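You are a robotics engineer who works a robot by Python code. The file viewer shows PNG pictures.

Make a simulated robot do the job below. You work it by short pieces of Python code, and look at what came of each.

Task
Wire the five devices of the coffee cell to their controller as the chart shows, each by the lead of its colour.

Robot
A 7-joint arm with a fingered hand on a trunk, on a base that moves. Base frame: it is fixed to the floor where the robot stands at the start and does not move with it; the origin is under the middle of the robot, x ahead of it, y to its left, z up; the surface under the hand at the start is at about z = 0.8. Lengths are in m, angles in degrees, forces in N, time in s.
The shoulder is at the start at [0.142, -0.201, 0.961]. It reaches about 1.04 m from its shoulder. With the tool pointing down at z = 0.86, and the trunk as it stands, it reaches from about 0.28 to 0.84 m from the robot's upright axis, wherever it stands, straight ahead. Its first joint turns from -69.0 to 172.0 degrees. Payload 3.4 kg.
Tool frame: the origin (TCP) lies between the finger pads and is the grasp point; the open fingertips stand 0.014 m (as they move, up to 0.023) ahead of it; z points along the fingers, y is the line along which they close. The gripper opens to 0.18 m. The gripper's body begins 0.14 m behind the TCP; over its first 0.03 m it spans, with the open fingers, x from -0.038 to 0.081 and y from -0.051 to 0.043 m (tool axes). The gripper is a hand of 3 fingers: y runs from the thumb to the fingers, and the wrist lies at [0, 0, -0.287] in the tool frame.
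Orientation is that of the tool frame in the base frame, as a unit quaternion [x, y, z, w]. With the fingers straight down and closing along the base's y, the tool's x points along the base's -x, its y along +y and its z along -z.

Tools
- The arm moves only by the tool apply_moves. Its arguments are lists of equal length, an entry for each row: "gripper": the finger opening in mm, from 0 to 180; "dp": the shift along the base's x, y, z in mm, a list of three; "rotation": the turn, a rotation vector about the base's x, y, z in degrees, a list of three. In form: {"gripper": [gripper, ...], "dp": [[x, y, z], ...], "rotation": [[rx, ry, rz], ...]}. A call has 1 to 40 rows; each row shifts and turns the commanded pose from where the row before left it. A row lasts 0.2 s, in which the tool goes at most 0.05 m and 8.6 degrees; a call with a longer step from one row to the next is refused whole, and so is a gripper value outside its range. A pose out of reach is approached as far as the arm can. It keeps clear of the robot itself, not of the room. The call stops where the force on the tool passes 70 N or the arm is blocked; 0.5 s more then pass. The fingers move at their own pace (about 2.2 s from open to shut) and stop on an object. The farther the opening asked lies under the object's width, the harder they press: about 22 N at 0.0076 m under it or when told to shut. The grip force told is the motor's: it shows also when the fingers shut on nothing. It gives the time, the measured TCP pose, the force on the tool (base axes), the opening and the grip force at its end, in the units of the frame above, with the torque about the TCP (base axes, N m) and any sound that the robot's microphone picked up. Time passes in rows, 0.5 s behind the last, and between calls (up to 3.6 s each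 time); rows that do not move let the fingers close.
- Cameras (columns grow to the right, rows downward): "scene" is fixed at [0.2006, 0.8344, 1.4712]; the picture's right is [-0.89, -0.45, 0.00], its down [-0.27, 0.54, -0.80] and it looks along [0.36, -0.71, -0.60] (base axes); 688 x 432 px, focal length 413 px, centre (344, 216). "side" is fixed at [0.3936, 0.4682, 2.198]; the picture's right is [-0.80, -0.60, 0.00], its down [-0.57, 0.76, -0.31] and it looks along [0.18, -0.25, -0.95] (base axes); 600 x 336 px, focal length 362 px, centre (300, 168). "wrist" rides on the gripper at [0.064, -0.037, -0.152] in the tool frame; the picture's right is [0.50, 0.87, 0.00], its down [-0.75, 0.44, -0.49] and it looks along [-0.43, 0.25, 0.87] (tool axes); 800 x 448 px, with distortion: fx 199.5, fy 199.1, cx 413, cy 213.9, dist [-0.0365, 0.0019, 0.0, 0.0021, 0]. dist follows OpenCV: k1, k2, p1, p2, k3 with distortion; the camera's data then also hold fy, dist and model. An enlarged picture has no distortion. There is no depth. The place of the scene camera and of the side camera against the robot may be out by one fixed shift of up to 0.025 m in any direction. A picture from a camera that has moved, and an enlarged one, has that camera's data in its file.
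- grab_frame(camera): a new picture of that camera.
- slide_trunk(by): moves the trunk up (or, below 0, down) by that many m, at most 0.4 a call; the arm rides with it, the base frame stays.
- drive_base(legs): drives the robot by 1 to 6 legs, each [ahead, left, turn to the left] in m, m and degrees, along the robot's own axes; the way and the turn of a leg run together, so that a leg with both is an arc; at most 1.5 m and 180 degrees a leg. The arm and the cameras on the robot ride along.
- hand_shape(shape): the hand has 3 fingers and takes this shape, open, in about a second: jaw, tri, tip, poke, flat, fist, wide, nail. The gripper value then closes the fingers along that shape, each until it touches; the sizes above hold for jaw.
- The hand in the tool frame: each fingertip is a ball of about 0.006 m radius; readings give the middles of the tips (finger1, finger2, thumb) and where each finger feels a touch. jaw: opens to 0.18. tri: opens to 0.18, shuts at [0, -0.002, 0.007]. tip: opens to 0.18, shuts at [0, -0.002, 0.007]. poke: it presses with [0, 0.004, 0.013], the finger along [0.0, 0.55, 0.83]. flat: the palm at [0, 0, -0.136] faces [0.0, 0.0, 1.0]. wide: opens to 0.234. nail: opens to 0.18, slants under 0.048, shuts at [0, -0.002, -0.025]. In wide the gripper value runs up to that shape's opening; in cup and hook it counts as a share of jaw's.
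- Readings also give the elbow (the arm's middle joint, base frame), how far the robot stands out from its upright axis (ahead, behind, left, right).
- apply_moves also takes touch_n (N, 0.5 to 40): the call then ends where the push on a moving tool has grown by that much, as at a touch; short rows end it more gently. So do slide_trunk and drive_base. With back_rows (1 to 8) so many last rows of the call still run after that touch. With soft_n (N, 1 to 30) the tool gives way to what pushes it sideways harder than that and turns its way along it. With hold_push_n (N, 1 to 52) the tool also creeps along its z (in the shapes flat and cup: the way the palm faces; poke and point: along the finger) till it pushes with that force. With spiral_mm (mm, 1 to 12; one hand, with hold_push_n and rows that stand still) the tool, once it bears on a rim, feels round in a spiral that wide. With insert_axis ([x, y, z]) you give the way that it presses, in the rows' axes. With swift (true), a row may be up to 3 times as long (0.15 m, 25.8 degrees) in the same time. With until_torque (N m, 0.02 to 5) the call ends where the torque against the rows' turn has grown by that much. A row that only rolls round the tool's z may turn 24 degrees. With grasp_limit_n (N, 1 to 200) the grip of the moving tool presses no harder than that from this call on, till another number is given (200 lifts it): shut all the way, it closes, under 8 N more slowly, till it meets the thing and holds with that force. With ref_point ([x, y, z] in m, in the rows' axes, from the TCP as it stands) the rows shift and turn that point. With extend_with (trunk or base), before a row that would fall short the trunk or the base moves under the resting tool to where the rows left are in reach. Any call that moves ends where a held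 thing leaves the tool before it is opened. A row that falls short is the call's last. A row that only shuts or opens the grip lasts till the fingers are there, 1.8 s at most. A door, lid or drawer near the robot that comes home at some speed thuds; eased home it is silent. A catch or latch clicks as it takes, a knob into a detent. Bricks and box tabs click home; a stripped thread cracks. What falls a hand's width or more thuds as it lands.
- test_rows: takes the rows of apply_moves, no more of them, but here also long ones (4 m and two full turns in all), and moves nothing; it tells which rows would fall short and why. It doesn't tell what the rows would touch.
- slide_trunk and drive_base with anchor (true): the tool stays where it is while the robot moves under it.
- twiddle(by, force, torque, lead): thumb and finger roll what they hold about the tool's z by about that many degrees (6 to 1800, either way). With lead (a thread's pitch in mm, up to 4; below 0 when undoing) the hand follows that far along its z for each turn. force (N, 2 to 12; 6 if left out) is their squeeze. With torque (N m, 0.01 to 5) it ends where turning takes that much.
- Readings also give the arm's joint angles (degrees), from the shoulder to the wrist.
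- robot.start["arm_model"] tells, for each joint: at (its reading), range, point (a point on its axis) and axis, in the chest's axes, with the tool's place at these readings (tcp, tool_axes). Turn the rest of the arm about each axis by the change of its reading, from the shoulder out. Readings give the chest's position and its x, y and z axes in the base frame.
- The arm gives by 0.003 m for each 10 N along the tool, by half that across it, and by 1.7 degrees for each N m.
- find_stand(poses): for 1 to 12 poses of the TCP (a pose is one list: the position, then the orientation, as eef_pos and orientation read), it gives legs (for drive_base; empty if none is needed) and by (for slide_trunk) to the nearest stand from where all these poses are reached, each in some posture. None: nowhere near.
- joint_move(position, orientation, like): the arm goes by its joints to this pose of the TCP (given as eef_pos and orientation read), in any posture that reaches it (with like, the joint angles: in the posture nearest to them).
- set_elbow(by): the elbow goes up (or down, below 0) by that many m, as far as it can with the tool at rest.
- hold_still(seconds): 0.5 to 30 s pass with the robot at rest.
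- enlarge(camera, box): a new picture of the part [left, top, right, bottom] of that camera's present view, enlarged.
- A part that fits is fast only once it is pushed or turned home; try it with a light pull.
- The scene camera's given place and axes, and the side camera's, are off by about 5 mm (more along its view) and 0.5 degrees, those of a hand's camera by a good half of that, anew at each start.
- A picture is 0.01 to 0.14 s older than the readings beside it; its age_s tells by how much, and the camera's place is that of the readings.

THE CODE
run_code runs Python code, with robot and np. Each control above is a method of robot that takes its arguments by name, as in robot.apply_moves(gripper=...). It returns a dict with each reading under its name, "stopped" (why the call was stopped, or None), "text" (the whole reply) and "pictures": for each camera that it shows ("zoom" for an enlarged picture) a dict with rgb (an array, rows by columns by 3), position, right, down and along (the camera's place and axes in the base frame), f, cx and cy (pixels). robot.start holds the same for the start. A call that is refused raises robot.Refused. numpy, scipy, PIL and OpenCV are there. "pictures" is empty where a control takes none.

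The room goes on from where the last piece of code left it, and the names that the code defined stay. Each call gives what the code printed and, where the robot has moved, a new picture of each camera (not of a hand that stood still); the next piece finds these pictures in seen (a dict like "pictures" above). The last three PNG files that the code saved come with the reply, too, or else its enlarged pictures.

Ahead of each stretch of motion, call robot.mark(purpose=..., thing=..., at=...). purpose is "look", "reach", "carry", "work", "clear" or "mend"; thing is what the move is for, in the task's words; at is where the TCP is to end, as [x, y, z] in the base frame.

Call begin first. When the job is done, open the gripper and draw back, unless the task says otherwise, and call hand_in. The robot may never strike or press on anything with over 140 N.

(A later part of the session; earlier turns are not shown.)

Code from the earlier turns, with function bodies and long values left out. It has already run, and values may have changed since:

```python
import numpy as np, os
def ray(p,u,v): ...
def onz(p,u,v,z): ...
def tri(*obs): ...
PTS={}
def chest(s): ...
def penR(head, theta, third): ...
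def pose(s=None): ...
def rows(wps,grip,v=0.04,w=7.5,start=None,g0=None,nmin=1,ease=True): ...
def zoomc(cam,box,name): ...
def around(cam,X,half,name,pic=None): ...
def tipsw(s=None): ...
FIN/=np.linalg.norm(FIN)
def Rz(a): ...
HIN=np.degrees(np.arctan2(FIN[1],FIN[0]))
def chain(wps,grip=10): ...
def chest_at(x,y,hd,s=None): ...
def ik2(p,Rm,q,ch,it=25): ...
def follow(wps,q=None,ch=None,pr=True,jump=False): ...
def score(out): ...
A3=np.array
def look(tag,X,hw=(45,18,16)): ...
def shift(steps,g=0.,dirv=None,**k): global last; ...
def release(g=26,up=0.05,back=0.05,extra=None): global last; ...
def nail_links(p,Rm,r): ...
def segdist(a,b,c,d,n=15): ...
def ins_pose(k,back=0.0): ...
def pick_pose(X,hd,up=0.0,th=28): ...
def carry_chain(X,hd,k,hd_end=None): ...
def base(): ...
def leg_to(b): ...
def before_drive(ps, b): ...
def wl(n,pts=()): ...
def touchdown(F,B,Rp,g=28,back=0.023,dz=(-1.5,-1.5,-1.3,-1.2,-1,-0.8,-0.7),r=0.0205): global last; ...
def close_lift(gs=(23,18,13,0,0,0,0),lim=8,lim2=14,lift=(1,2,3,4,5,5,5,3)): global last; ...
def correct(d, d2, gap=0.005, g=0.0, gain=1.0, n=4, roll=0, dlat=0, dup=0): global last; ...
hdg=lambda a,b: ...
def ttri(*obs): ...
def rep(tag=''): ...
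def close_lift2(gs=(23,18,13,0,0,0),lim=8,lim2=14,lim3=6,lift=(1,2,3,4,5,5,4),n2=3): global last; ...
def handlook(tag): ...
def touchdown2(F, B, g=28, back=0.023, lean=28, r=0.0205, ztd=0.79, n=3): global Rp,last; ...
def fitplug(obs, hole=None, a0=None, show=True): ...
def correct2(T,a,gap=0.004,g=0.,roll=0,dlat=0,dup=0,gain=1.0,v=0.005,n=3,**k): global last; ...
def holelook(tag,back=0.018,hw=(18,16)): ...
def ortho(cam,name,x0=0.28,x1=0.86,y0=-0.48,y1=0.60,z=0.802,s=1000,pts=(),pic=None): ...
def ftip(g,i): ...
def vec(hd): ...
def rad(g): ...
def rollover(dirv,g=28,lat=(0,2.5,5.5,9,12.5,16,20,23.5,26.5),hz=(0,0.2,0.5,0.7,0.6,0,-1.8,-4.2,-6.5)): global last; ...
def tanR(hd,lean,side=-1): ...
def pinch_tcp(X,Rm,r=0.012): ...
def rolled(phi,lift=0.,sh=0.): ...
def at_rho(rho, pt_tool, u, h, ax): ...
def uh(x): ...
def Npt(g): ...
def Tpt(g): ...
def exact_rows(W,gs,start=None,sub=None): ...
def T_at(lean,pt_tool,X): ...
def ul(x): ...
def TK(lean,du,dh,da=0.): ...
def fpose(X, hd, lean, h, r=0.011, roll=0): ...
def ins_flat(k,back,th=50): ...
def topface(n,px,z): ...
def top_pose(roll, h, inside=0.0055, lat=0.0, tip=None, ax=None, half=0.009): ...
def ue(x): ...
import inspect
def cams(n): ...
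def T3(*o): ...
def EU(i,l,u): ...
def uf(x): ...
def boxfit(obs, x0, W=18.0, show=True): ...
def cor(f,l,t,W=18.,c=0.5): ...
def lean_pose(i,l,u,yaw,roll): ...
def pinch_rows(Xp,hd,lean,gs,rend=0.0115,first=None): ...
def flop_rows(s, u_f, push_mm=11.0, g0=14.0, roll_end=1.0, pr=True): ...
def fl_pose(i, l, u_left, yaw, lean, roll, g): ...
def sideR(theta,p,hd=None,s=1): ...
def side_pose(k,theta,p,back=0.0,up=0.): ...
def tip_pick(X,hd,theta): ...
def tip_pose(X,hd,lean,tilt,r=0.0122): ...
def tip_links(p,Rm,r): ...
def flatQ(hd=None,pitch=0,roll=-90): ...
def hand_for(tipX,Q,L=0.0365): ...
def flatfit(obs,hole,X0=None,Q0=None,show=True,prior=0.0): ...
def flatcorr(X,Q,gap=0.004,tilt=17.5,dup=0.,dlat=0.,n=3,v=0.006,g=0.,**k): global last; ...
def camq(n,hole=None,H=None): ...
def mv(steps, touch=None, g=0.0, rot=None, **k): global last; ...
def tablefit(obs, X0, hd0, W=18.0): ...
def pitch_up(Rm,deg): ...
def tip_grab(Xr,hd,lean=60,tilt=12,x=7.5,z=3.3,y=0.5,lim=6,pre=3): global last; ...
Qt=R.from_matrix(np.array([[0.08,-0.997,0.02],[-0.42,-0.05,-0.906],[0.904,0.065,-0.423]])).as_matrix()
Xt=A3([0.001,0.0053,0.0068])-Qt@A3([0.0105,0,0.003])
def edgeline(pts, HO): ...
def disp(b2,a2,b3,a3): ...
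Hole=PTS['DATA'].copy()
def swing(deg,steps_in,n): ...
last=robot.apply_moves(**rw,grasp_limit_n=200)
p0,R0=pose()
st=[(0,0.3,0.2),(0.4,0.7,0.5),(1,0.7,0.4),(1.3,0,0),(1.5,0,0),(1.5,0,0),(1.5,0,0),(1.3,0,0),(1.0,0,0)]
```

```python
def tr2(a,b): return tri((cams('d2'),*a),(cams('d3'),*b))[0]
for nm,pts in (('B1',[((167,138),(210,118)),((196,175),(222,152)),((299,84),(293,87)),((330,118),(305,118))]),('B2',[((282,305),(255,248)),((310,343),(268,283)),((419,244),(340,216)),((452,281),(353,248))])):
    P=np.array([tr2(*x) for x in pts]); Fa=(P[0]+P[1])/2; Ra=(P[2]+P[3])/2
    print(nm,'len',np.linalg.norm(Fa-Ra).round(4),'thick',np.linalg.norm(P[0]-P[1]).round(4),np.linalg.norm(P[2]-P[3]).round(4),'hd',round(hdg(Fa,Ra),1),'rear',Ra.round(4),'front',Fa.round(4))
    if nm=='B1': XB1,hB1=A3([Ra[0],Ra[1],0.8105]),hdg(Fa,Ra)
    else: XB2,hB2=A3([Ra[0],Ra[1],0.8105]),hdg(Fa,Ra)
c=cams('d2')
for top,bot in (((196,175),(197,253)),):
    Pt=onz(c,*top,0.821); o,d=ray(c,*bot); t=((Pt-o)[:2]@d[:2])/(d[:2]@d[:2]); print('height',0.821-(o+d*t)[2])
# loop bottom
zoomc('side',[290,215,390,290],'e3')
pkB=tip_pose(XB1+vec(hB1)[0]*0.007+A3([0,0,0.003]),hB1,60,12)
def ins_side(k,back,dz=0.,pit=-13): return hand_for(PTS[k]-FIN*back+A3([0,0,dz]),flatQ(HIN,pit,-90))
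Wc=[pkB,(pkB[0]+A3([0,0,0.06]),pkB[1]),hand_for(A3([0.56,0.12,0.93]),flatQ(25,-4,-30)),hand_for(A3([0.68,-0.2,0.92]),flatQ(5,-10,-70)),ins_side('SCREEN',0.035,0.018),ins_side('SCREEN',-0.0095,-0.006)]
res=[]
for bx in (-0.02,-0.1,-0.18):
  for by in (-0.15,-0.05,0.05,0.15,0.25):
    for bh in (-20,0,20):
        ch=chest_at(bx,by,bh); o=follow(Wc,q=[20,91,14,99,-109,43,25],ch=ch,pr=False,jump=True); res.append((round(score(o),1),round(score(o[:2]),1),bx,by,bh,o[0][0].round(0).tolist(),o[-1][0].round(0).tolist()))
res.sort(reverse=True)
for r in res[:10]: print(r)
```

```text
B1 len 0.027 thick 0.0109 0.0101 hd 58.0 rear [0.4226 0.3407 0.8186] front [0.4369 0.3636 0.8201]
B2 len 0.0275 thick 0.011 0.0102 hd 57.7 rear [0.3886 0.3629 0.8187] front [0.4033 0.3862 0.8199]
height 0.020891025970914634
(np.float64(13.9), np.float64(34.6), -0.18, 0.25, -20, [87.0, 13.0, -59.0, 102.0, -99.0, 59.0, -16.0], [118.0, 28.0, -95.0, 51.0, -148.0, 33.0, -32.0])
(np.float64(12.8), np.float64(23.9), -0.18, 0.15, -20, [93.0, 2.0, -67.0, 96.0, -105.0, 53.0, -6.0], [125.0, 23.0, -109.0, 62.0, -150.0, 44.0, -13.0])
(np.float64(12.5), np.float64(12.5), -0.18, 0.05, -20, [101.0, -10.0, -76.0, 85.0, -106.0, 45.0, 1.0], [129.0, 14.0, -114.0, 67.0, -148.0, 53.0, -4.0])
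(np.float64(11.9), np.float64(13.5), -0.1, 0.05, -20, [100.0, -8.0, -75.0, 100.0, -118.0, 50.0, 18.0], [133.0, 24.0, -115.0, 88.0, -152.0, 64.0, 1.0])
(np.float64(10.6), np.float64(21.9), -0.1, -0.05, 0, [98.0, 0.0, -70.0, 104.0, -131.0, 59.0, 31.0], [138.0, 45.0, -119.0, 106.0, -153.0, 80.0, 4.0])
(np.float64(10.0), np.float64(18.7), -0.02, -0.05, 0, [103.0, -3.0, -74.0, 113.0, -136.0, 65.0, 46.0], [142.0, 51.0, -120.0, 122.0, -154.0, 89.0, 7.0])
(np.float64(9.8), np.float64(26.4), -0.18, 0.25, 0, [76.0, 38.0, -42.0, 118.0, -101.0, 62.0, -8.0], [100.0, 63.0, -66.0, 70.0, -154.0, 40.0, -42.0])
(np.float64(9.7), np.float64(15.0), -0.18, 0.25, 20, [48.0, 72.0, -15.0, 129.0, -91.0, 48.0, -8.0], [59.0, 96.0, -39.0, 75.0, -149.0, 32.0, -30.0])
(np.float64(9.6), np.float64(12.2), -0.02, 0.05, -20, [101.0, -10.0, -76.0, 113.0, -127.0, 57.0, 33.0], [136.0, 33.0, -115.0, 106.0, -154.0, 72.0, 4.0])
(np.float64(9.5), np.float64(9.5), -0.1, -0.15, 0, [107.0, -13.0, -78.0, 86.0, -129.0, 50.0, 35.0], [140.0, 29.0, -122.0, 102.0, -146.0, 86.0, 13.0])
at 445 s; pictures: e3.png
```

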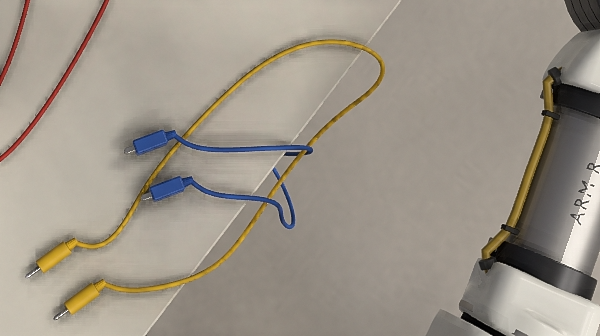

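```python
p0,R0=pose(); bx0,by0,bh0=last['robot x, y, heading']
pr=(p0+A3([-0.09,0.0,0.08]),R0)
q1=follow([pr],pr=False)[0][0]
def ride(ps,bx,by,bh):
    Rr=Rz(bh-bh0); return A3([bx,by,0])+Rr@(ps[0]-A3([bx0,by0,0])),Rr@ps[1]
hvB=(pkB[0]+A3([-0.005,-0.008,0.05]),pkB[1])
res=[]
for bx in (-0.03,-0.1,-0.18):
  for by in (0.0,0.1,0.2,0.3):
    for bh in (-20,0,15,30):
        ch=chest_at(bx,by,bh); st=ride(pr,bx,by,bh)
        mid=((st[0]+hvB[0])/2+A3([0.03,0,0.04]),penR((bh-bh0+70)/2,58,'thumb'))
        o=follow([mid,hvB]+Wc,q=q1,ch=ch,pr=False)
        res.append((round(float(score(o)),1),round(float(score(o[:4])),1),bx,by,bh,round(float(min(x[3][3][2] for x in o)),2),o[2][0].round(0).tolist(),o[2][3][3].round(2).tolist(),o[-1][0].round(0).tolist(),o[-1][3][3].round(2).tolist()))
res.sort(reverse=True)
for r in res[:12]: print(r)
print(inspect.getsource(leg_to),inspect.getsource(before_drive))
```

```text
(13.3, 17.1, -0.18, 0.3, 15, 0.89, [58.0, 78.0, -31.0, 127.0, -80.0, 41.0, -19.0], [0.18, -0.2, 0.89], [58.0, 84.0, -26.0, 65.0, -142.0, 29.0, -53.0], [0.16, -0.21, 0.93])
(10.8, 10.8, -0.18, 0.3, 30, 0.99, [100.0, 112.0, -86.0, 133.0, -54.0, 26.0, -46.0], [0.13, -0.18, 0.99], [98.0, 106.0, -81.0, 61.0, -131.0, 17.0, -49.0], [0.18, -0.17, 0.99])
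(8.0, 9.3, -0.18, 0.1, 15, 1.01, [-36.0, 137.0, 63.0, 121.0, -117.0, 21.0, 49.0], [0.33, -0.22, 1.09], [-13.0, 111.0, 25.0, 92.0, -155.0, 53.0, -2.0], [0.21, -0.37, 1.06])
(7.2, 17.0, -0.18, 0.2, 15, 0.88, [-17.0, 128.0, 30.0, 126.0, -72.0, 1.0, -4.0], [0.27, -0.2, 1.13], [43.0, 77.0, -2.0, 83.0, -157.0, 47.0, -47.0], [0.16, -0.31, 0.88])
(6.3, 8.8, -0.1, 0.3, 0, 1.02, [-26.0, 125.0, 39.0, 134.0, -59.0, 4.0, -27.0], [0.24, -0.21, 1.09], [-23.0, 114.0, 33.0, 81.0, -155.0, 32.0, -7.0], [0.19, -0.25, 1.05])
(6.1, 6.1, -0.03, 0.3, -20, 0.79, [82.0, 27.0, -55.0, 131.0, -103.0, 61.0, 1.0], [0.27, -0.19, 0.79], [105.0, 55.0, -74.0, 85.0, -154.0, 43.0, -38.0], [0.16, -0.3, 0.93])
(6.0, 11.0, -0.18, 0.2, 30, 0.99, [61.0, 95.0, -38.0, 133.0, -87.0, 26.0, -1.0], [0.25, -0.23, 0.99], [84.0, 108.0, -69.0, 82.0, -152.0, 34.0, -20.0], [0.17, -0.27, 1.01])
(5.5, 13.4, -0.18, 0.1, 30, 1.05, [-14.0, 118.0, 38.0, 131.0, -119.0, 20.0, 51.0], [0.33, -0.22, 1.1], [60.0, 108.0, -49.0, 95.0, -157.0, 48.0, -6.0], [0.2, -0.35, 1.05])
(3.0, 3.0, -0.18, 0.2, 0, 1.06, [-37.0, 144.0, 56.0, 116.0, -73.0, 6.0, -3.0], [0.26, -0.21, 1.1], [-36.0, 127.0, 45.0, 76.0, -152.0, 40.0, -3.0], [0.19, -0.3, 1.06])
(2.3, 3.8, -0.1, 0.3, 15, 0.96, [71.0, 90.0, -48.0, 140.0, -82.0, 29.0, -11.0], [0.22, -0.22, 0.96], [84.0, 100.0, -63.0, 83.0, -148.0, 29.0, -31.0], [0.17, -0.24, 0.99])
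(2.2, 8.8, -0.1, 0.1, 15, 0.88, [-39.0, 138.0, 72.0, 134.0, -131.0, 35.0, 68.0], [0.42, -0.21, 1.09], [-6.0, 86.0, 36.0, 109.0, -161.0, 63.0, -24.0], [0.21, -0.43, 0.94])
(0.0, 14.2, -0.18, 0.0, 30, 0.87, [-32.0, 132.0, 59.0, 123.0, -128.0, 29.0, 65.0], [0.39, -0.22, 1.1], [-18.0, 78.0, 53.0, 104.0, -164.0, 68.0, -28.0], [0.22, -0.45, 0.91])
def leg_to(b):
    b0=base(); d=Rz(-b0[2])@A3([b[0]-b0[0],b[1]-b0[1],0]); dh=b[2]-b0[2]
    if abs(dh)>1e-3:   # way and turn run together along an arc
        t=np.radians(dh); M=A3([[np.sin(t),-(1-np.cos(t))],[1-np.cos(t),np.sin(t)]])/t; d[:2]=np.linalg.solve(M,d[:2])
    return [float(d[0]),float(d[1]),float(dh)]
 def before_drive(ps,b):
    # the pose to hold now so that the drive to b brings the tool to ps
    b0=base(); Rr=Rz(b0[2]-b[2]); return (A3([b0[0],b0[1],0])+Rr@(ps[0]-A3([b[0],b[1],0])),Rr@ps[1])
at 445 s; pictures: none, as the robot has not moved
```

```python
c=cams('e2')
for u,v in ((400,388),(350,325),(388,250),(405,170),(385,215)):
    o,d=ray(c,u,v); print((u,v),[(o+d*(x-o[0])/d[0]).round(3).tolist() for x in (0.30,0.32,0.34)])
for b in ((-0.18,0.27,15),(-0.2,0.22,10),(-0.22,0.25,12)):
    print(b); ch=chest_at(*b); st=ride(pr,*b)
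    pk2=tip_pose(XB1+vec(hB1)[0]*0.007+A3([0,0,0.003]),hB1,56,6); hv2=(pk2[0]+A3([-0.005,-0.008,0.05]),pk2[1])
    mid=((st[0]+hv2[0])/2+A3([0.03,0,0.04]),penR((b[2]-bh0+64)/2,56,'thumb'))
    o=follow([mid,hv2,pk2,(pk2[0]+A3([0,0,0.06]),pk2[1])]+Wc[2:],q=q1,ch=ch)
```

```text
(400, 388) [[0.3, 0.221, 0.384], [0.32, 0.113, 0.194], [0.34, 0.004, 0.004]]
(350, 325) [[0.3, 0.431, 0.795], [0.32, 0.359, 0.677], [0.34, 0.287, 0.56]]
(388, 250) [[0.3, 0.36, 0.785], [0.32, 0.276, 0.666], [0.34, 0.191, 0.546]]
(405, 170) [[0.3, 0.347, 0.857], [0.32, 0.26, 0.75], [0.34, 0.174, 0.643]]
(385, 215) [[0.3, 0.383, 0.851], [0.32, 0.302, 0.743], [0.34, 0.222, 0.635]]
(-0.18, 0.27, 15)
[ 46. 106.  -9. 117. -75.  39.   5.] err 0.0 margin 27 elbow [ 0.1  -0.25  1.06] wrist [ 0.35 -0.    1.1 ]
[  3. 114.  23. 130. -69.  19.  -5.] err 0.0 margin 14 elbow [ 0.19 -0.2   1.11] wrist [0.32 0.12 1.03]
[ -3. 120.  20. 130. -77.  10.   1.] err 0.0 margin 14 elbow [ 0.21 -0.18  1.12] wrist [0.32 0.13 0.98]
[ -0. 115.  28. 129. -69.  21.  -3.] err 0.0 margin 15 elbow [ 0.19 -0.2   1.11] wrist [0.32 0.13 1.04]
[  55.  100.   -6.  132. -111.   57.   16.] err 0.0 margin 12 elbow [ 0.1  -0.26  1.03] wrist [0.28 0.05 1.07]
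[  56.  109.  -26.  108. -132.   47.  -11.] err 0.0 margin 15 elbow [ 0.07 -0.25  1.07] wrist [ 0.4  -0.11  1.03]
[  49.   98.  -28.   81. -147.   33.  -30.] err 0.0 margin 17 elbow [ 0.12 -0.26  1.  ] wrist [ 0.47 -0.24  0.94]
[  51.   84.  -17.   71. -148.   34.  -48.] err 0.0 margin 16 elbow [ 0.16 -0.24  0.93] wrist [ 0.52 -0.25  0.92]
(-0.2, 0.22, 10)
[ 24. 109.  12. 118. -77.  36.  12.] err 0.0 margin 26 elbow [ 0.07 -0.31  1.09] wrist [ 0.32 -0.05  1.1 ]
[-16. 131.  42. 123. -73.  14.   7.] err 0.0 margin 16 elbow [ 0.21 -0.2   1.15] wrist [0.32 0.12 1.03]
[-13. 142.  29. 122. -82.  -1.  20.] err 0.0 margin 5 elbow [ 0.22 -0.14  1.19] wrist [0.32 0.13 0.98]
[-19. 130.  48. 121. -75.  18.   9.] err 0.0 margin 17 elbow [ 0.22 -0.2   1.14] wrist [0.32 0.13 1.04]
[   4.  118.   40.  128. -117.   50.   36.] err 0.0 margin 16 elbow [ 0.12 -0.27  1.14] wrist [0.28 0.05 1.07]
[   9.  107.   23.  108. -136.   56.   -5.] err 0.0 margin 18 elbow [ 0.1  -0.3   1.07] wrist [ 0.4  -0.11  1.03]
[  -9.  109.   22.   84. -151.   39.  -11.] err 0.0 margin 13 elbow [ 0.14 -0.29  1.06] wrist [ 0.47 -0.24  0.94]
[ -24.  116.   29.   73. -152.   34.   -4.] err 0.0 margin 12 elbow [ 0.19 -0.26  1.06] wrist [ 0.52 -0.25  0.92]
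(-0.22, 0.25, 12)
[ 28. 108.   7. 115. -75.  36.   6.] err 0.0 margin 28 elbow [ 0.06 -0.27  1.08] wrist [ 0.32 -0.03  1.1 ]
[-13. 123.  37. 122. -62.  16. -10.] err 0.0 margin 22 elbow [ 0.18 -0.19  1.12] wrist [0.32 0.12 1.03]
[-18. 126.  34. 122. -68.   9.  -6.] err 0.0 margin 21 elbow [ 0.2  -0.18  1.12] wrist [0.32 0.13 0.98]
[-15. 123.  41. 121. -64.  19.  -8.] err 0.0 margin 23 elbow [ 0.19 -0.19  1.12] wrist [0.32 0.13 1.04]
[  17.  116.   23.  126. -114.   44.   29.] err 0.0 margin 18 elbow [ 0.08 -0.24  1.13] wrist [0.28 0.05 1.07]
[  19.  110.    8.  103. -133.   48.   -6.] err 0.0 margin 22 elbow [ 0.08 -0.26  1.09] wrist [ 0.4  -0.11  1.03]
[  -8.  110.   18.   75. -148.   32.  -13.] err 0.0 margin 16 elbow [ 0.13 -0.25  1.06] wrist [ 0.47 -0.24  0.94]
[ -26.  116.   27.   64. -148.   26.   -6.] err 0.0 margin 16 elbow [ 0.19 -0.22  1.06] wrist [ 0.52 -0.25  0.92]
at 445 s; pictures: none, as the robot has not moved
```

```python
p0,R0=pose()
robot.mark(purpose="clear",thing="grey lead's plug in DATA",at=[float(x) for x in pr[0]])
p1=p0-FIN*0.002
r1=dict(gripper=[22.,26.],dp=[list(FIN*0.5),list(-FIN*2.5)],rotation=[[0,0,0]]*2)
r2=rows([(p1-FIN*0.012+A3([0,0,0.012]),R0),(pr[0],penR(10,58,'thumb'))],26,v=0.028,start=(p1,R0))
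last=robot.apply_moves(**{k:r1[k]+r2[k] for k in r1},grasp_limit_n=200); rep('clear')
pkB=tip_pose(XB1+vec(hB1)[0]*0.007+A3([0,0,0.002]),hB1,55,8,r=0.022)
robot.mark(purpose="reach",thing="blue lead's plug",at=[float(x) for x in pkB[0]])
leg=leg_to((-0.2,0.25,12)); print(leg)
last=robot.drive_base(legs=[leg]); rep('drove'); print(base())
hv=(pkB[0]-vec(hB1)[0]*0.008+A3([0,0,0.025]),pkB[1]); p0,R0=pose()
W=[((p0+hv[0])/2+A3([0.03,0,0.035]),penR(42,55,'thumb')),(hv[0]+A3([0.002,-0.03,0.03]),hv[1]),hv]
o=follow(W+[pkB]); rw=rows(W,33,v=0.04,w=7.5); print(len(rw['dp']),robot.test_rows(**rw)['text'][:200])
```

```text
clear None [0.6841, 0.1822, 0.9311] [0.3, -0.1, 0.5] ['clock: 448.2', 'opening: 0.0259', 'grasp_force: 0.1', 'fingertips: [[0.0159, 0.0099, 0.0072], [-0.0172, 0.0097, 0.0074], [-0.0002, -0.0195, 0.0068]]']
[-0.20221727116490149, -0.3317996050880208, 4.0]
drove None [0.5703, -0.1262, 0.9316] [0.3, -0.1, -0.1] ['clock: 451.2', 'opening: 0.0259', 'grasp_force: 0.0', 'fingertips: [[0.0159, 0.0099, 0.0072], [-0.0172, 0.0097, 0.0074], [-0.0002, -0.0195, 0.0068]]']
[-0.1983  0.2493 11.6   ]
[ 60.  75.  -6. 112. -88.  68.  -3.] err 0.0 margin 32 elbow [ 0.14 -0.26  0.89] wrist [ 0.35 -0.05  1.09]
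[ 75.  55. -26. 122. -94.  71.  -1.] err 0.0 margin 22 elbow [ 0.24 -0.18  0.83] wrist [0.33 0.1  1.04]
[ 74.  52. -30. 123. -99.  69.   2.] err 0.0 margin 21 elbow [ 0.25 -0.16  0.82] wrist [0.33 0.13 1.01]
[  72.   52.  -32.  123. -102.   66.    1.] err 0.0 margin 21 elbow [ 0.24 -0.16  0.81] wrist [0.33 0.13 0.99]
15 every row is in reach
fingertips at the last pose, as now bent (base frame): [[0.438, 0.336, 0.837], [0.408, 0.349, 0.836], [0.43, 0.357, 0.86]]
at 451 s; pictures: scene, wrist, side
```

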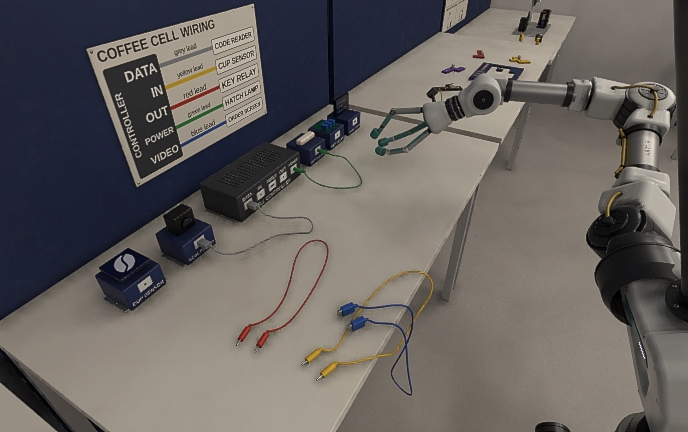

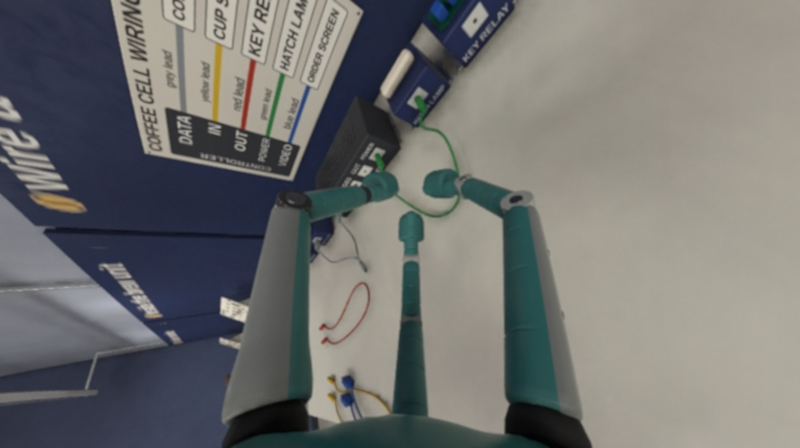

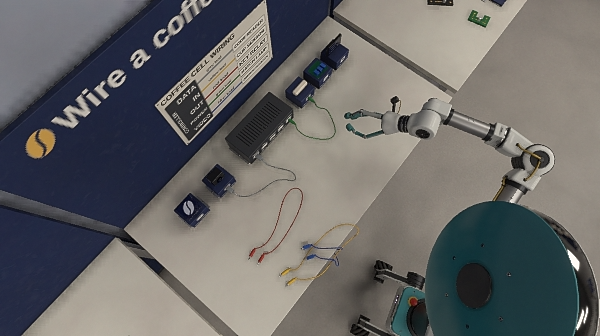

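```python
print(last['elbow'],last['joint angles']); print(robot.test_rows(**rw)['text'])
for qq in ([10,105,25,100,-90,45,10],[-5,115,35,100,-85,45,5]):
    q,e,pts=ik2(*pose(),np.array(qq,float),chest(last),60); print(q.round(0),pts[3].round(2)); follow(W+[pkB]+Wc[2:],q=q)
```

```text
[-0.0118, -0.2848, 1.079] [64.8, 113.8, -39.3, 105.0, -67.3, 30.7, -5.9]
every row is in reach
fingertips at the last pose, as now bent (base frame): [[0.438, 0.336, 0.837], [0.408, 0.349, 0.836], [0.43, 0.357, 0.86]]
[  21.   71.   43.  103. -102.   73.   -2.] [ 0.08 -0.28  0.86]
[ 22.  97.  16. 113. -72.  45.  -8.] err 0.0 margin 31 elbow [ 0.09 -0.28  1.01] wrist [ 0.35 -0.05  1.09]
[ -8. 117.  32. 124. -55.  21. -20.] err 0.0 margin 20 elbow [ 0.17 -0.22  1.11] wrist [0.33 0.1  1.04]
[-12. 124.  32. 125. -59.  13. -15.] err 0.0 margin 19 elbow [ 0.2  -0.19  1.13] wrist [0.33 0.13 1.01]
[-16. 126.  31. 124. -62.   9. -13.] err 0.0 margin 20 elbow [ 0.22 -0.18  1.13] wrist [0.33 0.13 0.99]
[ 26. 147. -19. 136. -17. -20. -55.] err 0.0272 margin 0 elbow [ 0.05 -0.13  1.28] wrist [0.29 0.04 1.07]
[  21.  131.  -26.  117.   12.  -37. -129.] err 0.0068 margin 0 elbow [ 0.09 -0.2   1.2 ] wrist [ 0.4  -0.11  1.03]
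[   0.  117.  -18.   85.   -3.  -31. -139.] err 0.0 margin 21 elbow [ 0.15 -0.24  1.1 ] wrist [ 0.47 -0.24  0.94]
[ -17.  118.   -5.   75.   -3.  -28. -136.] err 0.0 margin 29 elbow [ 0.19 -0.22  1.07] wrist [ 0.52 -0.25  0.92]
[  16.   73.   45.  103. -100.   71.   -1.] [ 0.07 -0.28  0.87]
[ 15.  95.  25. 112. -73.  47.  -7.] err 0.0 margin 32 elbow [ 0.1  -0.28  1.  ] wrist [ 0.35 -0.05  1.09]
[-10. 117.  35. 124. -57.  22. -18.] err 0.0 margin 20 elbow [ 0.18 -0.22  1.1 ] wrist [0.33 0.1  1.04]
[-13. 124.  34. 124. -62.  14. -12.] err 0.0 margin 20 elbow [ 0.2  -0.19  1.12] wrist [0.33 0.13 1.01]
[-17. 126.  33. 124. -65.  10. -10.] err 0.0 margin 20 elbow [ 0.22 -0.18  1.12] wrist [0.33 0.13 0.99]
[  24.  121.   15.  129. -114.   40.   34.] err 0.0 margin 13 elbow [ 0.08 -0.23  1.16] wrist [0.28 0.05 1.07]
[  26.  112.   -0.  106. -133.   47.   -3.] err 0.0 margin 18 elbow [ 0.08 -0.26  1.11] wrist [ 0.4  -0.11  1.03]
[   0.  106.   12.   80. -149.   34.  -15.] err 0.0 margin 15 elbow [ 0.13 -0.26  1.05] wrist [ 0.47 -0.24  0.94]
[ -20.  113.   25.   69. -150.   29.   -8.] err 0.0 margin 14 elbow [ 0.19 -0.23  1.05] wrist [ 0.52 -0.25  0.92]
at 451 s; pictures: scene, wrist, side
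```

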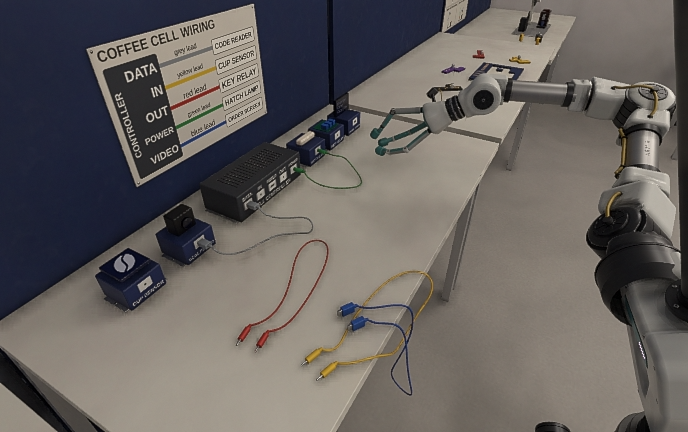

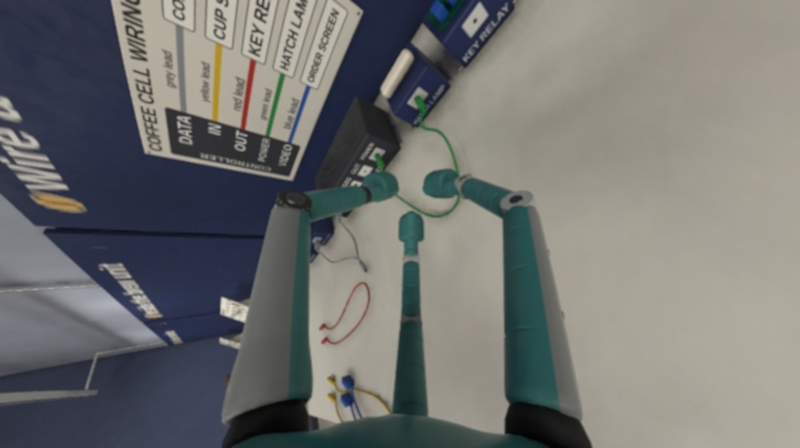

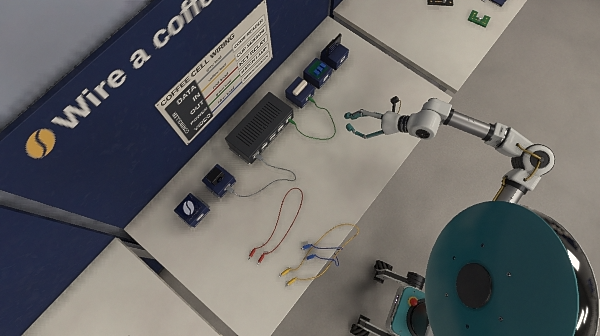

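```python
last=robot.apply_moves(**rw); rep('hover'); print(last['elbow'],last['joint angles'])
```

```text
hover None [0.4235, 0.3435, 0.8479] [0.6, 0.9, 0.2] ['clock: 455.0', 'opening: 0.0337', 'grasp_force: 0.1', 'fingertips: [[0.0207, 0.0109, 0.0066], [-0.0188, 0.0122, 0.0064], [-0.0001, -0.0228, 0.0068]]']
[0.1998, -0.1814, 1.1446] [-9.0, 126.3, 27.1, 126.2, -52.6, 9.3, -20.5]
at 455 s; pictures: scene, wrist, side
```

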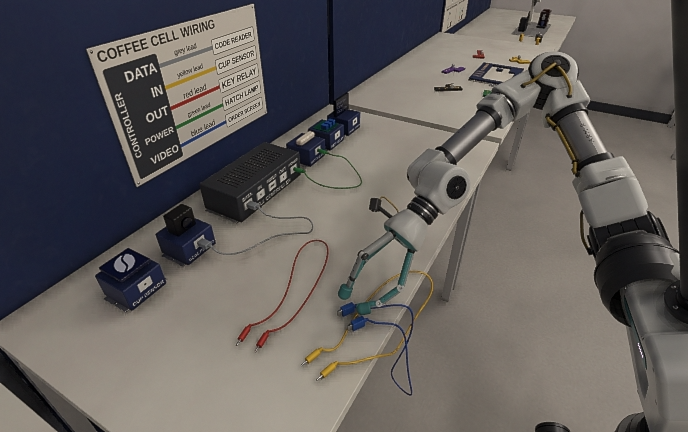

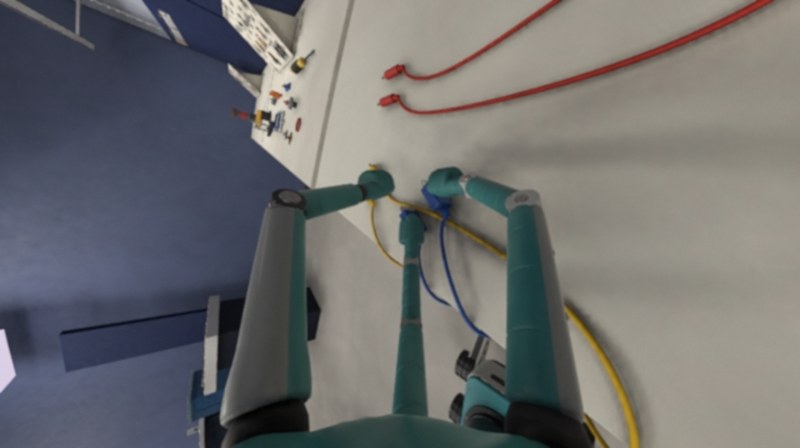

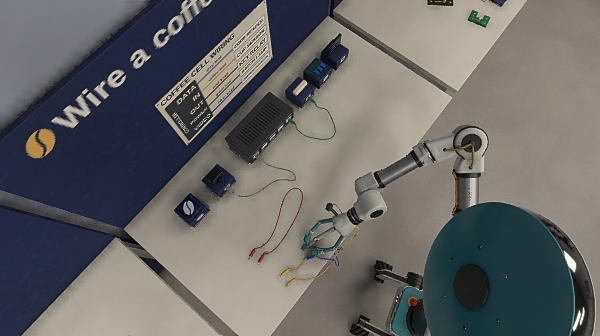

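```python
look('d',XB1+vec(hB1)[0]*0.012+A3([0,0,0.003]),hw=(42,26,20))
```

```text
at 455 s; pictures: d1.png, d2.png, d3.png
```

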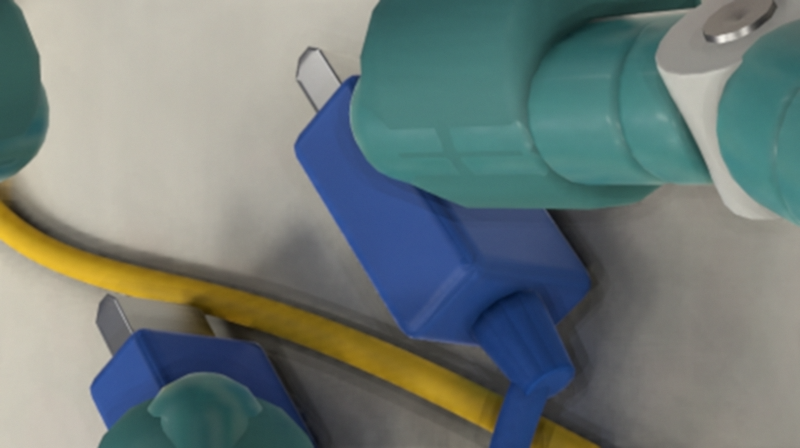

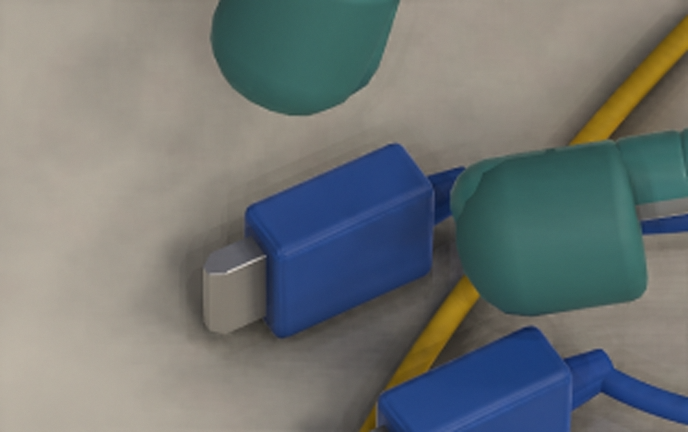

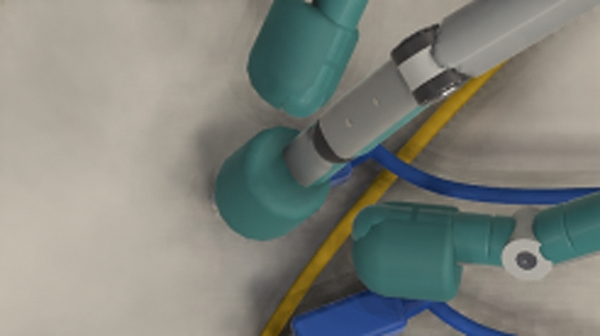

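```python
def cb(f,l,t): return cor(f,l,t,W=21.)
obs=[('d1',296,148,cb(1,1,1)),('d1',352,77,cb(1,-1,1)),('d1',410,335,cb(0,1,1)),('d1',468,265,cb(0,-1,1)),('d1',589,280,cb(0,-1,-1)),
('d2',246,210,cb(1,-1,1)),('d2',277,250,cb(1,1,1)),('d2',397,144,cb(0,-1,1)),('d2',433,185,cb(0,1,1)),('d2',279,337,cb(1,1,-1)),('d2',431,271,cb(0,1,-1))]
Xb,Qb=boxfit(obs,(XB1,hB1,0,0))
Xw,Qw,hw_=tablefit([o for o in obs if o[0]=='d1'],XB1,hB1,W=21.)
for t in tipsw(): print((Qb.T@(t-Xb)*1000).round(1),(Qw.T@(t-Xw)*1000).round(1))
print(XB1)
# tongue size from the scene picture
c=cams('d2'); 
for nm,(u,v),y in (('tip top-left',(212,272),2.7),('tip bottom-left',(214,333),2.7),('root top-left',(266,252),2.7)):
    Xs,Qs=A3([0.4226,0.3407,0.8105]),Rz(58); o,d=ray(c,u,v); nn=Qs[:,1]; P=o+d*((Xs+nn*y/1000-o)@nn)/(d@nn); print(nm,(Qs.T@(P-Xs)*1000).round(1))
for nm,(u,v),y in (('body front top-left',(277,250),5.2),('body front bottom-left',(279,337),5.2),('body rear top-left',(433,185),5.2)):
    o,d=ray(c,u,v); P=o+d*((Xs+nn*y/1000-o)@nn)/(d@nn); print(nm,(Qs.T@(P-Xs)*1000).round(1))
```

```text
rear [-385.9, 159.2, -70.0] [0.4246 0.3398 0.809 ] yaw 59.0 pitch -0.1 roll -0.1 rms 0.34 cam shifts [-2.2  0.9 -0.5]
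rear [0.4249 0.3385 0.8105] heading 57.2 rms 0.29
[  4.9 -17.5  26. ] [  5.8 -16.6  24.6]
[-2.4 21.3 25.4] [-1.1 22.3 23.8]
[20.7  5.9 53.8] [21.9  6.7 52.2]
[0.4226 0.3407 0.8105]
tip top-left [37.7  2.7  8.4]
tip bottom-left [37.4  2.7 -6. ]
root top-left [28.2  2.7  7.2]
body front top-left [27.8  5.2 10. ]
body front bottom-left [ 27.4   5.2 -10.6]
body rear top-left [0.  5.2 8.2]
at 455 s; pictures: none, as the robot has not moved
```

```python
def tip_grab2(Xr,hd,lean=55,tilt=14,x=5.5,z=2.3,y=0.3,lim=6,g1=25.):
    global last
    Q=Rz(hd); Xp=Xr+Q@A3([x,y,z])/1000; p0,R0=pose()
    a1=tip_pose(Xp+A3([0,0,0.014]),hd,lean,tilt,r=0.0185); a0=tip_pose(Xp+A3([0,0,0.003]),hd,lean,tilt,r=0.0185)
    r1=rows([a1,a0],g1,v=0.008,w=5,nmin=4)
    W=[tip_pose(Xp+A3([0,0,dz]),hd,lean,tilt,r=r) for r,dz in ((0.016,0.0006),(0.0128,0),(0.0128,0),(0.0128,0))]
    r2=exact_rows(W,[20.,0.,0.,0.],start=a0)
    last=robot.apply_moves(**{k:r1[k]+r2[k] for k in r1},grasp_limit_n=lim); rep('pinched')
    for t in tipsw(): print((Q.T@(t-Xr)*1000).round(1))
XB=A3([0.4245,0.3393,0.8099]); tip_grab2(XB,58.2)
zoomc('wrist',[375,160,459,225],'d1'); around('scene',XB+vec(58)[0]*0.012,26,'d2'); around('side',XB+vec(58)[0]*0.012,20,'d3')
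```

```text
pinched None [0.4273, 0.3437, 0.8213] [0.6, 0.4, 2.5] ['clock: 457.2', 'opening: 0.0057', 'grasp_force: 6.6', 'fingertips: [[0.0108, 0.0042, 0.0081], [-0.0112, 0.0039, 0.0084], [0.0001, -0.0088, 0.0064]]', 'touch: [[0.0058, 0.0041, 0.0095], [-0.0073, 0.0036, 0.0064], [-0.0001, -0.0045, 0.0097]]']
[12.  -9.5  3.3]
[ 7.  11.9  3.3]
[15.2  2.4 14.9]
at 457 s; pictures: scene, wrist, side, d1.png, d2.png, d3.png
```

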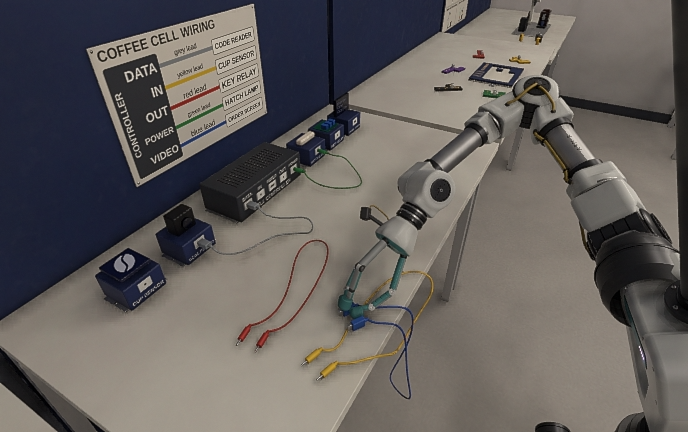

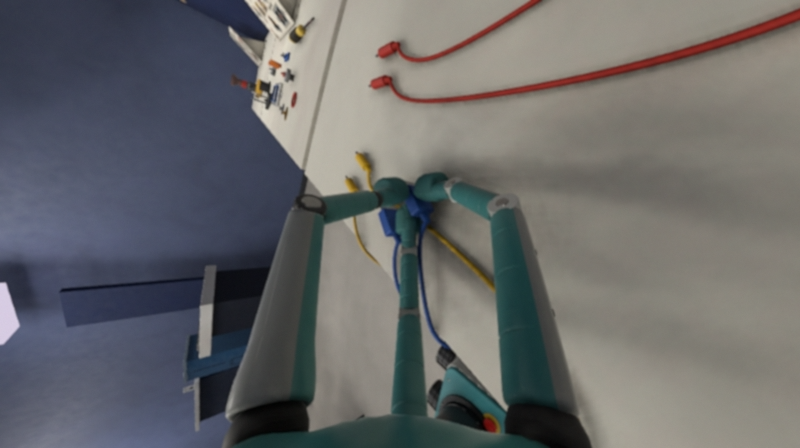

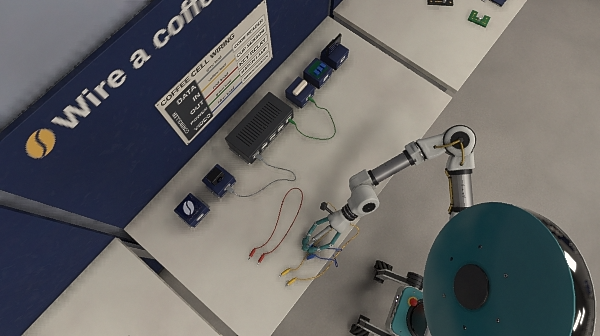

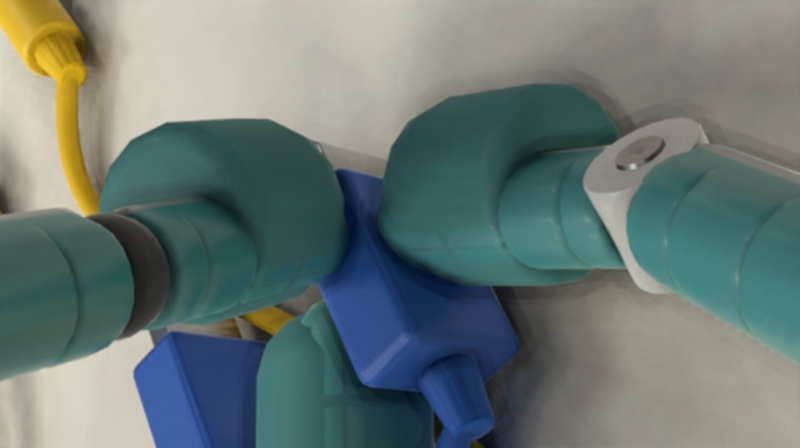

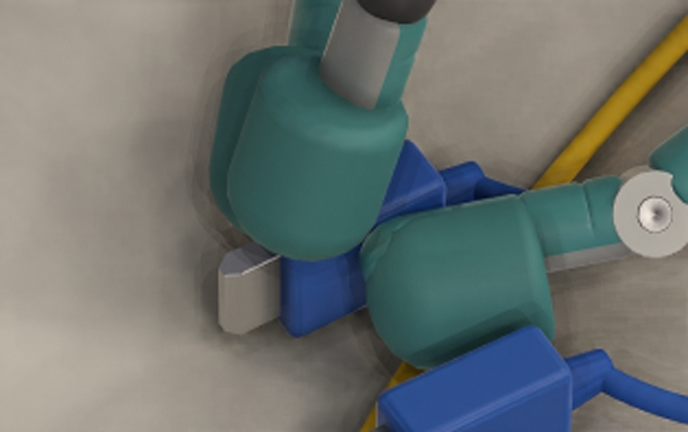

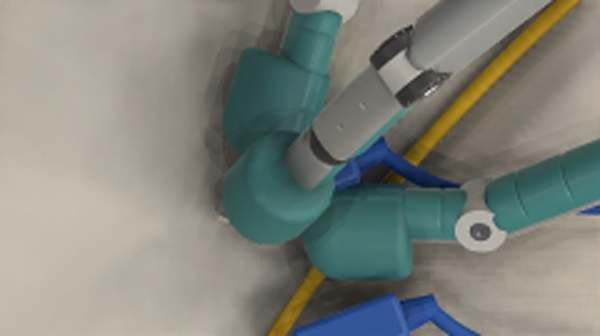

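```python
def inhand_flat(theta,tilt,x,z):
    global Qt,Xt
    Rr=penR(tilt,theta,'thumb'); Qt=Rr.T; Xt=A3([0.0003,0.0045,0.0075])-Qt@A3([x/1000,0,z/1000])
inhand_flat(61,5,9.5,3.3); print(Qt.round(3))
Hole=PTS['SCREEN'].copy(); p0,R0=pose()
W=[(p0+A3([0.004,0.0,0.05]),R0),
   hand_for(A3([0.54,0.17,0.94]),flatQ(40,-3,-18)),
   hand_for(A3([0.61,-0.08,0.945]),flatQ(18,-7,-48)),
   hand_for(A3([0.69,-0.31,0.915]),flatQ(3,-11,-78)),
   hand_for(Hole-FIN*0.04+A3([0,0,0.022]),flatQ(HIN,-13,-89)),
   hand_for(Hole-FIN*0.018+A3([0,0,0.006]),flatQ(HIN,-13,-90))]
Wf=W+[hand_for(Hole+FIN*0.009-A3([0,0,0.006]),flatQ(HIN,-13,-90))]
o=follow(Wf); print(np.round(o[-1][3],3)); print(np.round(tip_links(*Wf[-1],0.012),4))
rw=rows(W,0,v=0.036,w=7); print(len(rw['dp'])); print(robot.test_rows(**rw)['text'][:300]); print(robot.test_rows(**chain(Wf,0))['text'][:300])
```

```text
[[ 0.087 -0.996  0.   ]
 [-0.483 -0.042 -0.875]
 [ 0.871  0.076 -0.485]]
[-19. 120.  41. 120. -47.  22. -33.] err 0.0 margin 24 elbow [ 0.21 -0.2   1.1 ] wrist [0.36 0.12 1.04]
[ 23. 108.  17. 120. -82.  37.  -2.] err 0.0 margin 23 elbow [ 0.09 -0.26  1.09] wrist [0.31 0.01 1.1 ]
[  56.  101.  -10.  115. -112.   58.  -11.] err 0.0 margin 25 elbow [ 0.05 -0.29  1.03] wrist [ 0.33 -0.07  1.1 ]
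[  46.   97.  -12.   96. -137.   51.  -28.] err 0.0 margin 27 elbow [ 0.07 -0.29  1.01] wrist [ 0.42 -0.18  1.02]
[  51.   78.   -7.   82. -154.   50.  -49.] err 0.0 margin 10 elbow [ 0.12 -0.27  0.9 ] wrist [ 0.48 -0.23  0.95]
[  57.   74.  -12.   78. -157.   48.  -51.] err 0.0 margin 7 elbow [ 0.14 -0.26  0.88] wrist [ 0.5  -0.23  0.93]
[  65.   70.  -18.   71. -159.   46.  -53.] err 0.0 margin 5 elbow [ 0.17 -0.24  0.87] wrist [ 0.53 -0.23  0.92]
[[-0.032  0.156  0.959]
 [-0.017  0.083  0.959]
 [ 0.031 -0.018  0.929]
 [ 0.169 -0.244  0.872]
 [ 0.281 -0.274  0.893]
 [ 0.526 -0.229  0.918]
 [ 0.571 -0.257  0.903]]
[[[ 0.7637 -0.3858  0.8495]
  [ 0.7481 -0.3886  0.8819]
  [ 0.7079 -0.3712  0.9129]]

 [[ 0.7573 -0.3855  0.8298]
  [ 0.7256 -0.3877  0.8127]
  [ 0.675  -0.3699  0.8116]]

 [[ 0.7694 -0.3703  0.837 ]
  [ 0.7681 -0.3343  0.8379]
  [ 0.7373 -0.2917  0.8485]]]
27
every row is in reach
fingertips at the last pose, as now bent (base frame): [[0.74, -0.386, 0.86], [0.733, -0.386, 0.84], [0.742, -0.374, 0.848]]
every row is in reach
fingertips at the last pose, as now bent (base frame): [[0.767, -0.387, 0.847], [0.76, -0.387, 0.827], [0.769, -0.375, 0.836]]
at 457 s; pictures: scene, wrist, side
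```

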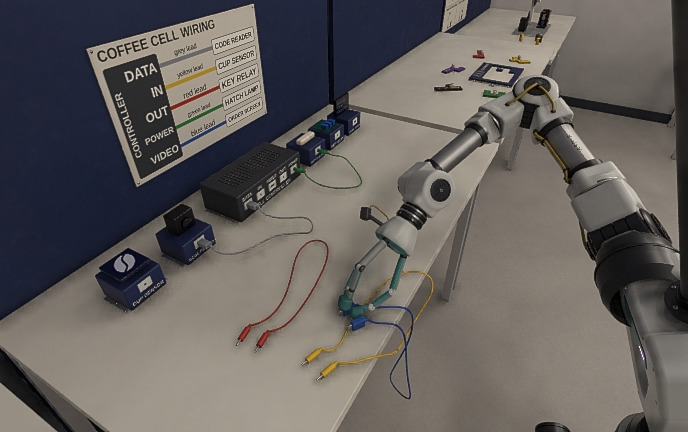

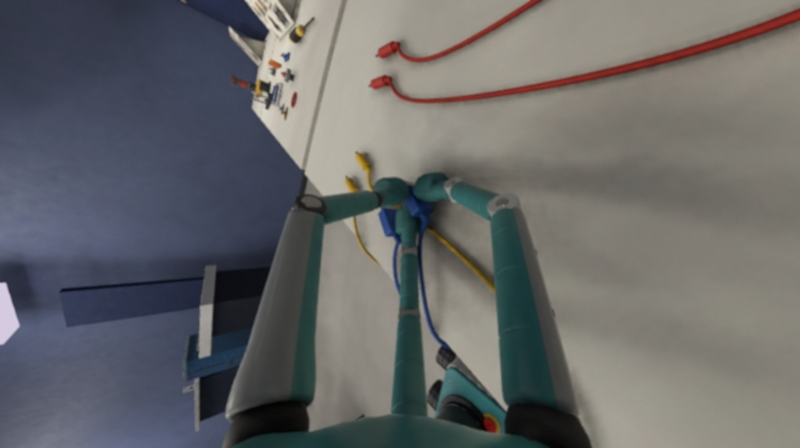

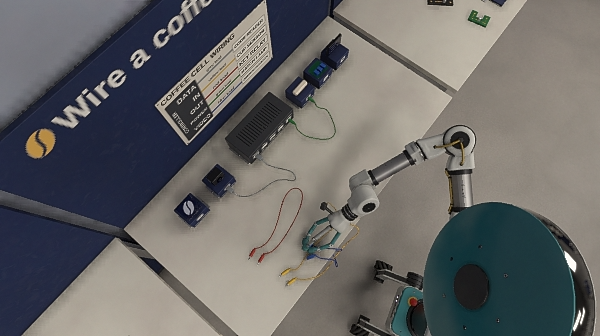

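```python
robot.mark(purpose="carry",thing="blue lead's plug to the ORDER SCREEN",at=[float(x) for x in Wf[-1][0]])
last=robot.apply_moves(**rw); rep('hover'); print(last['elbow'],last['joint angles'])
```

```text
hover None [0.732, -0.3793, 0.8502] [0.7, 0.7, -0.7] ['clock: 464.2', 'opening: 0.004', 'grasp_force: 6.3', 'fingertips: [[0.0108, 0.0042, 0.0081], [-0.0097, 0.0025, 0.0086], [0.0013, -0.0049, 0.006]]', 'touch: [[0.0066, 0.003, 0.0078], [-0.0071, 0.0034, 0.0069], [-0.0006, -0.0016, 0.0087]]']
[0.1706, -0.228, 1.0914] [-8.2, 116.3, 10.2, 78.0, -150.7, 36.4, 0.6]
at 464 s; pictures: scene, wrist, side
```

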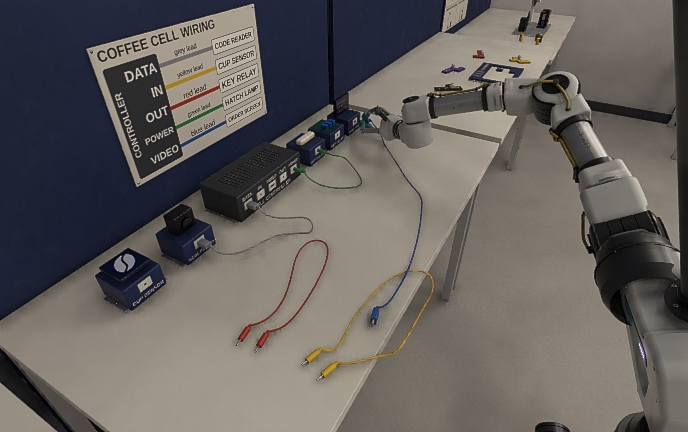

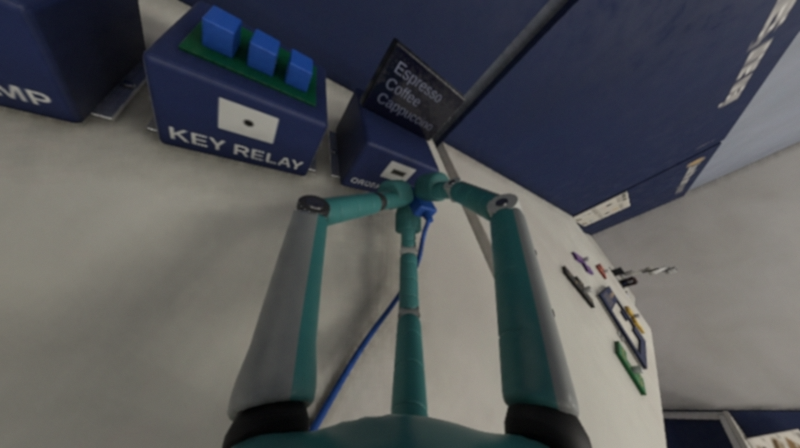

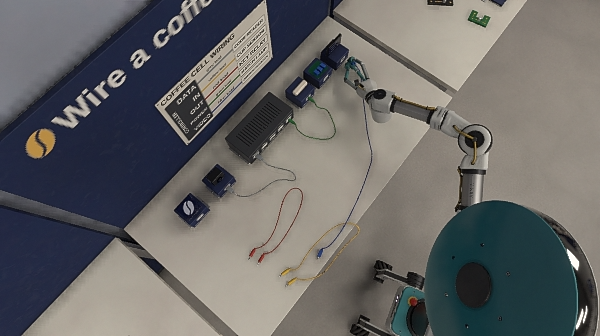

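```python
look('d',Hole-FIN*0.022+A3([0,0,0.004]),hw=(48,15,15))
```

```text
at 468 s; pictures: d1.png, d2.png, d3.png
```

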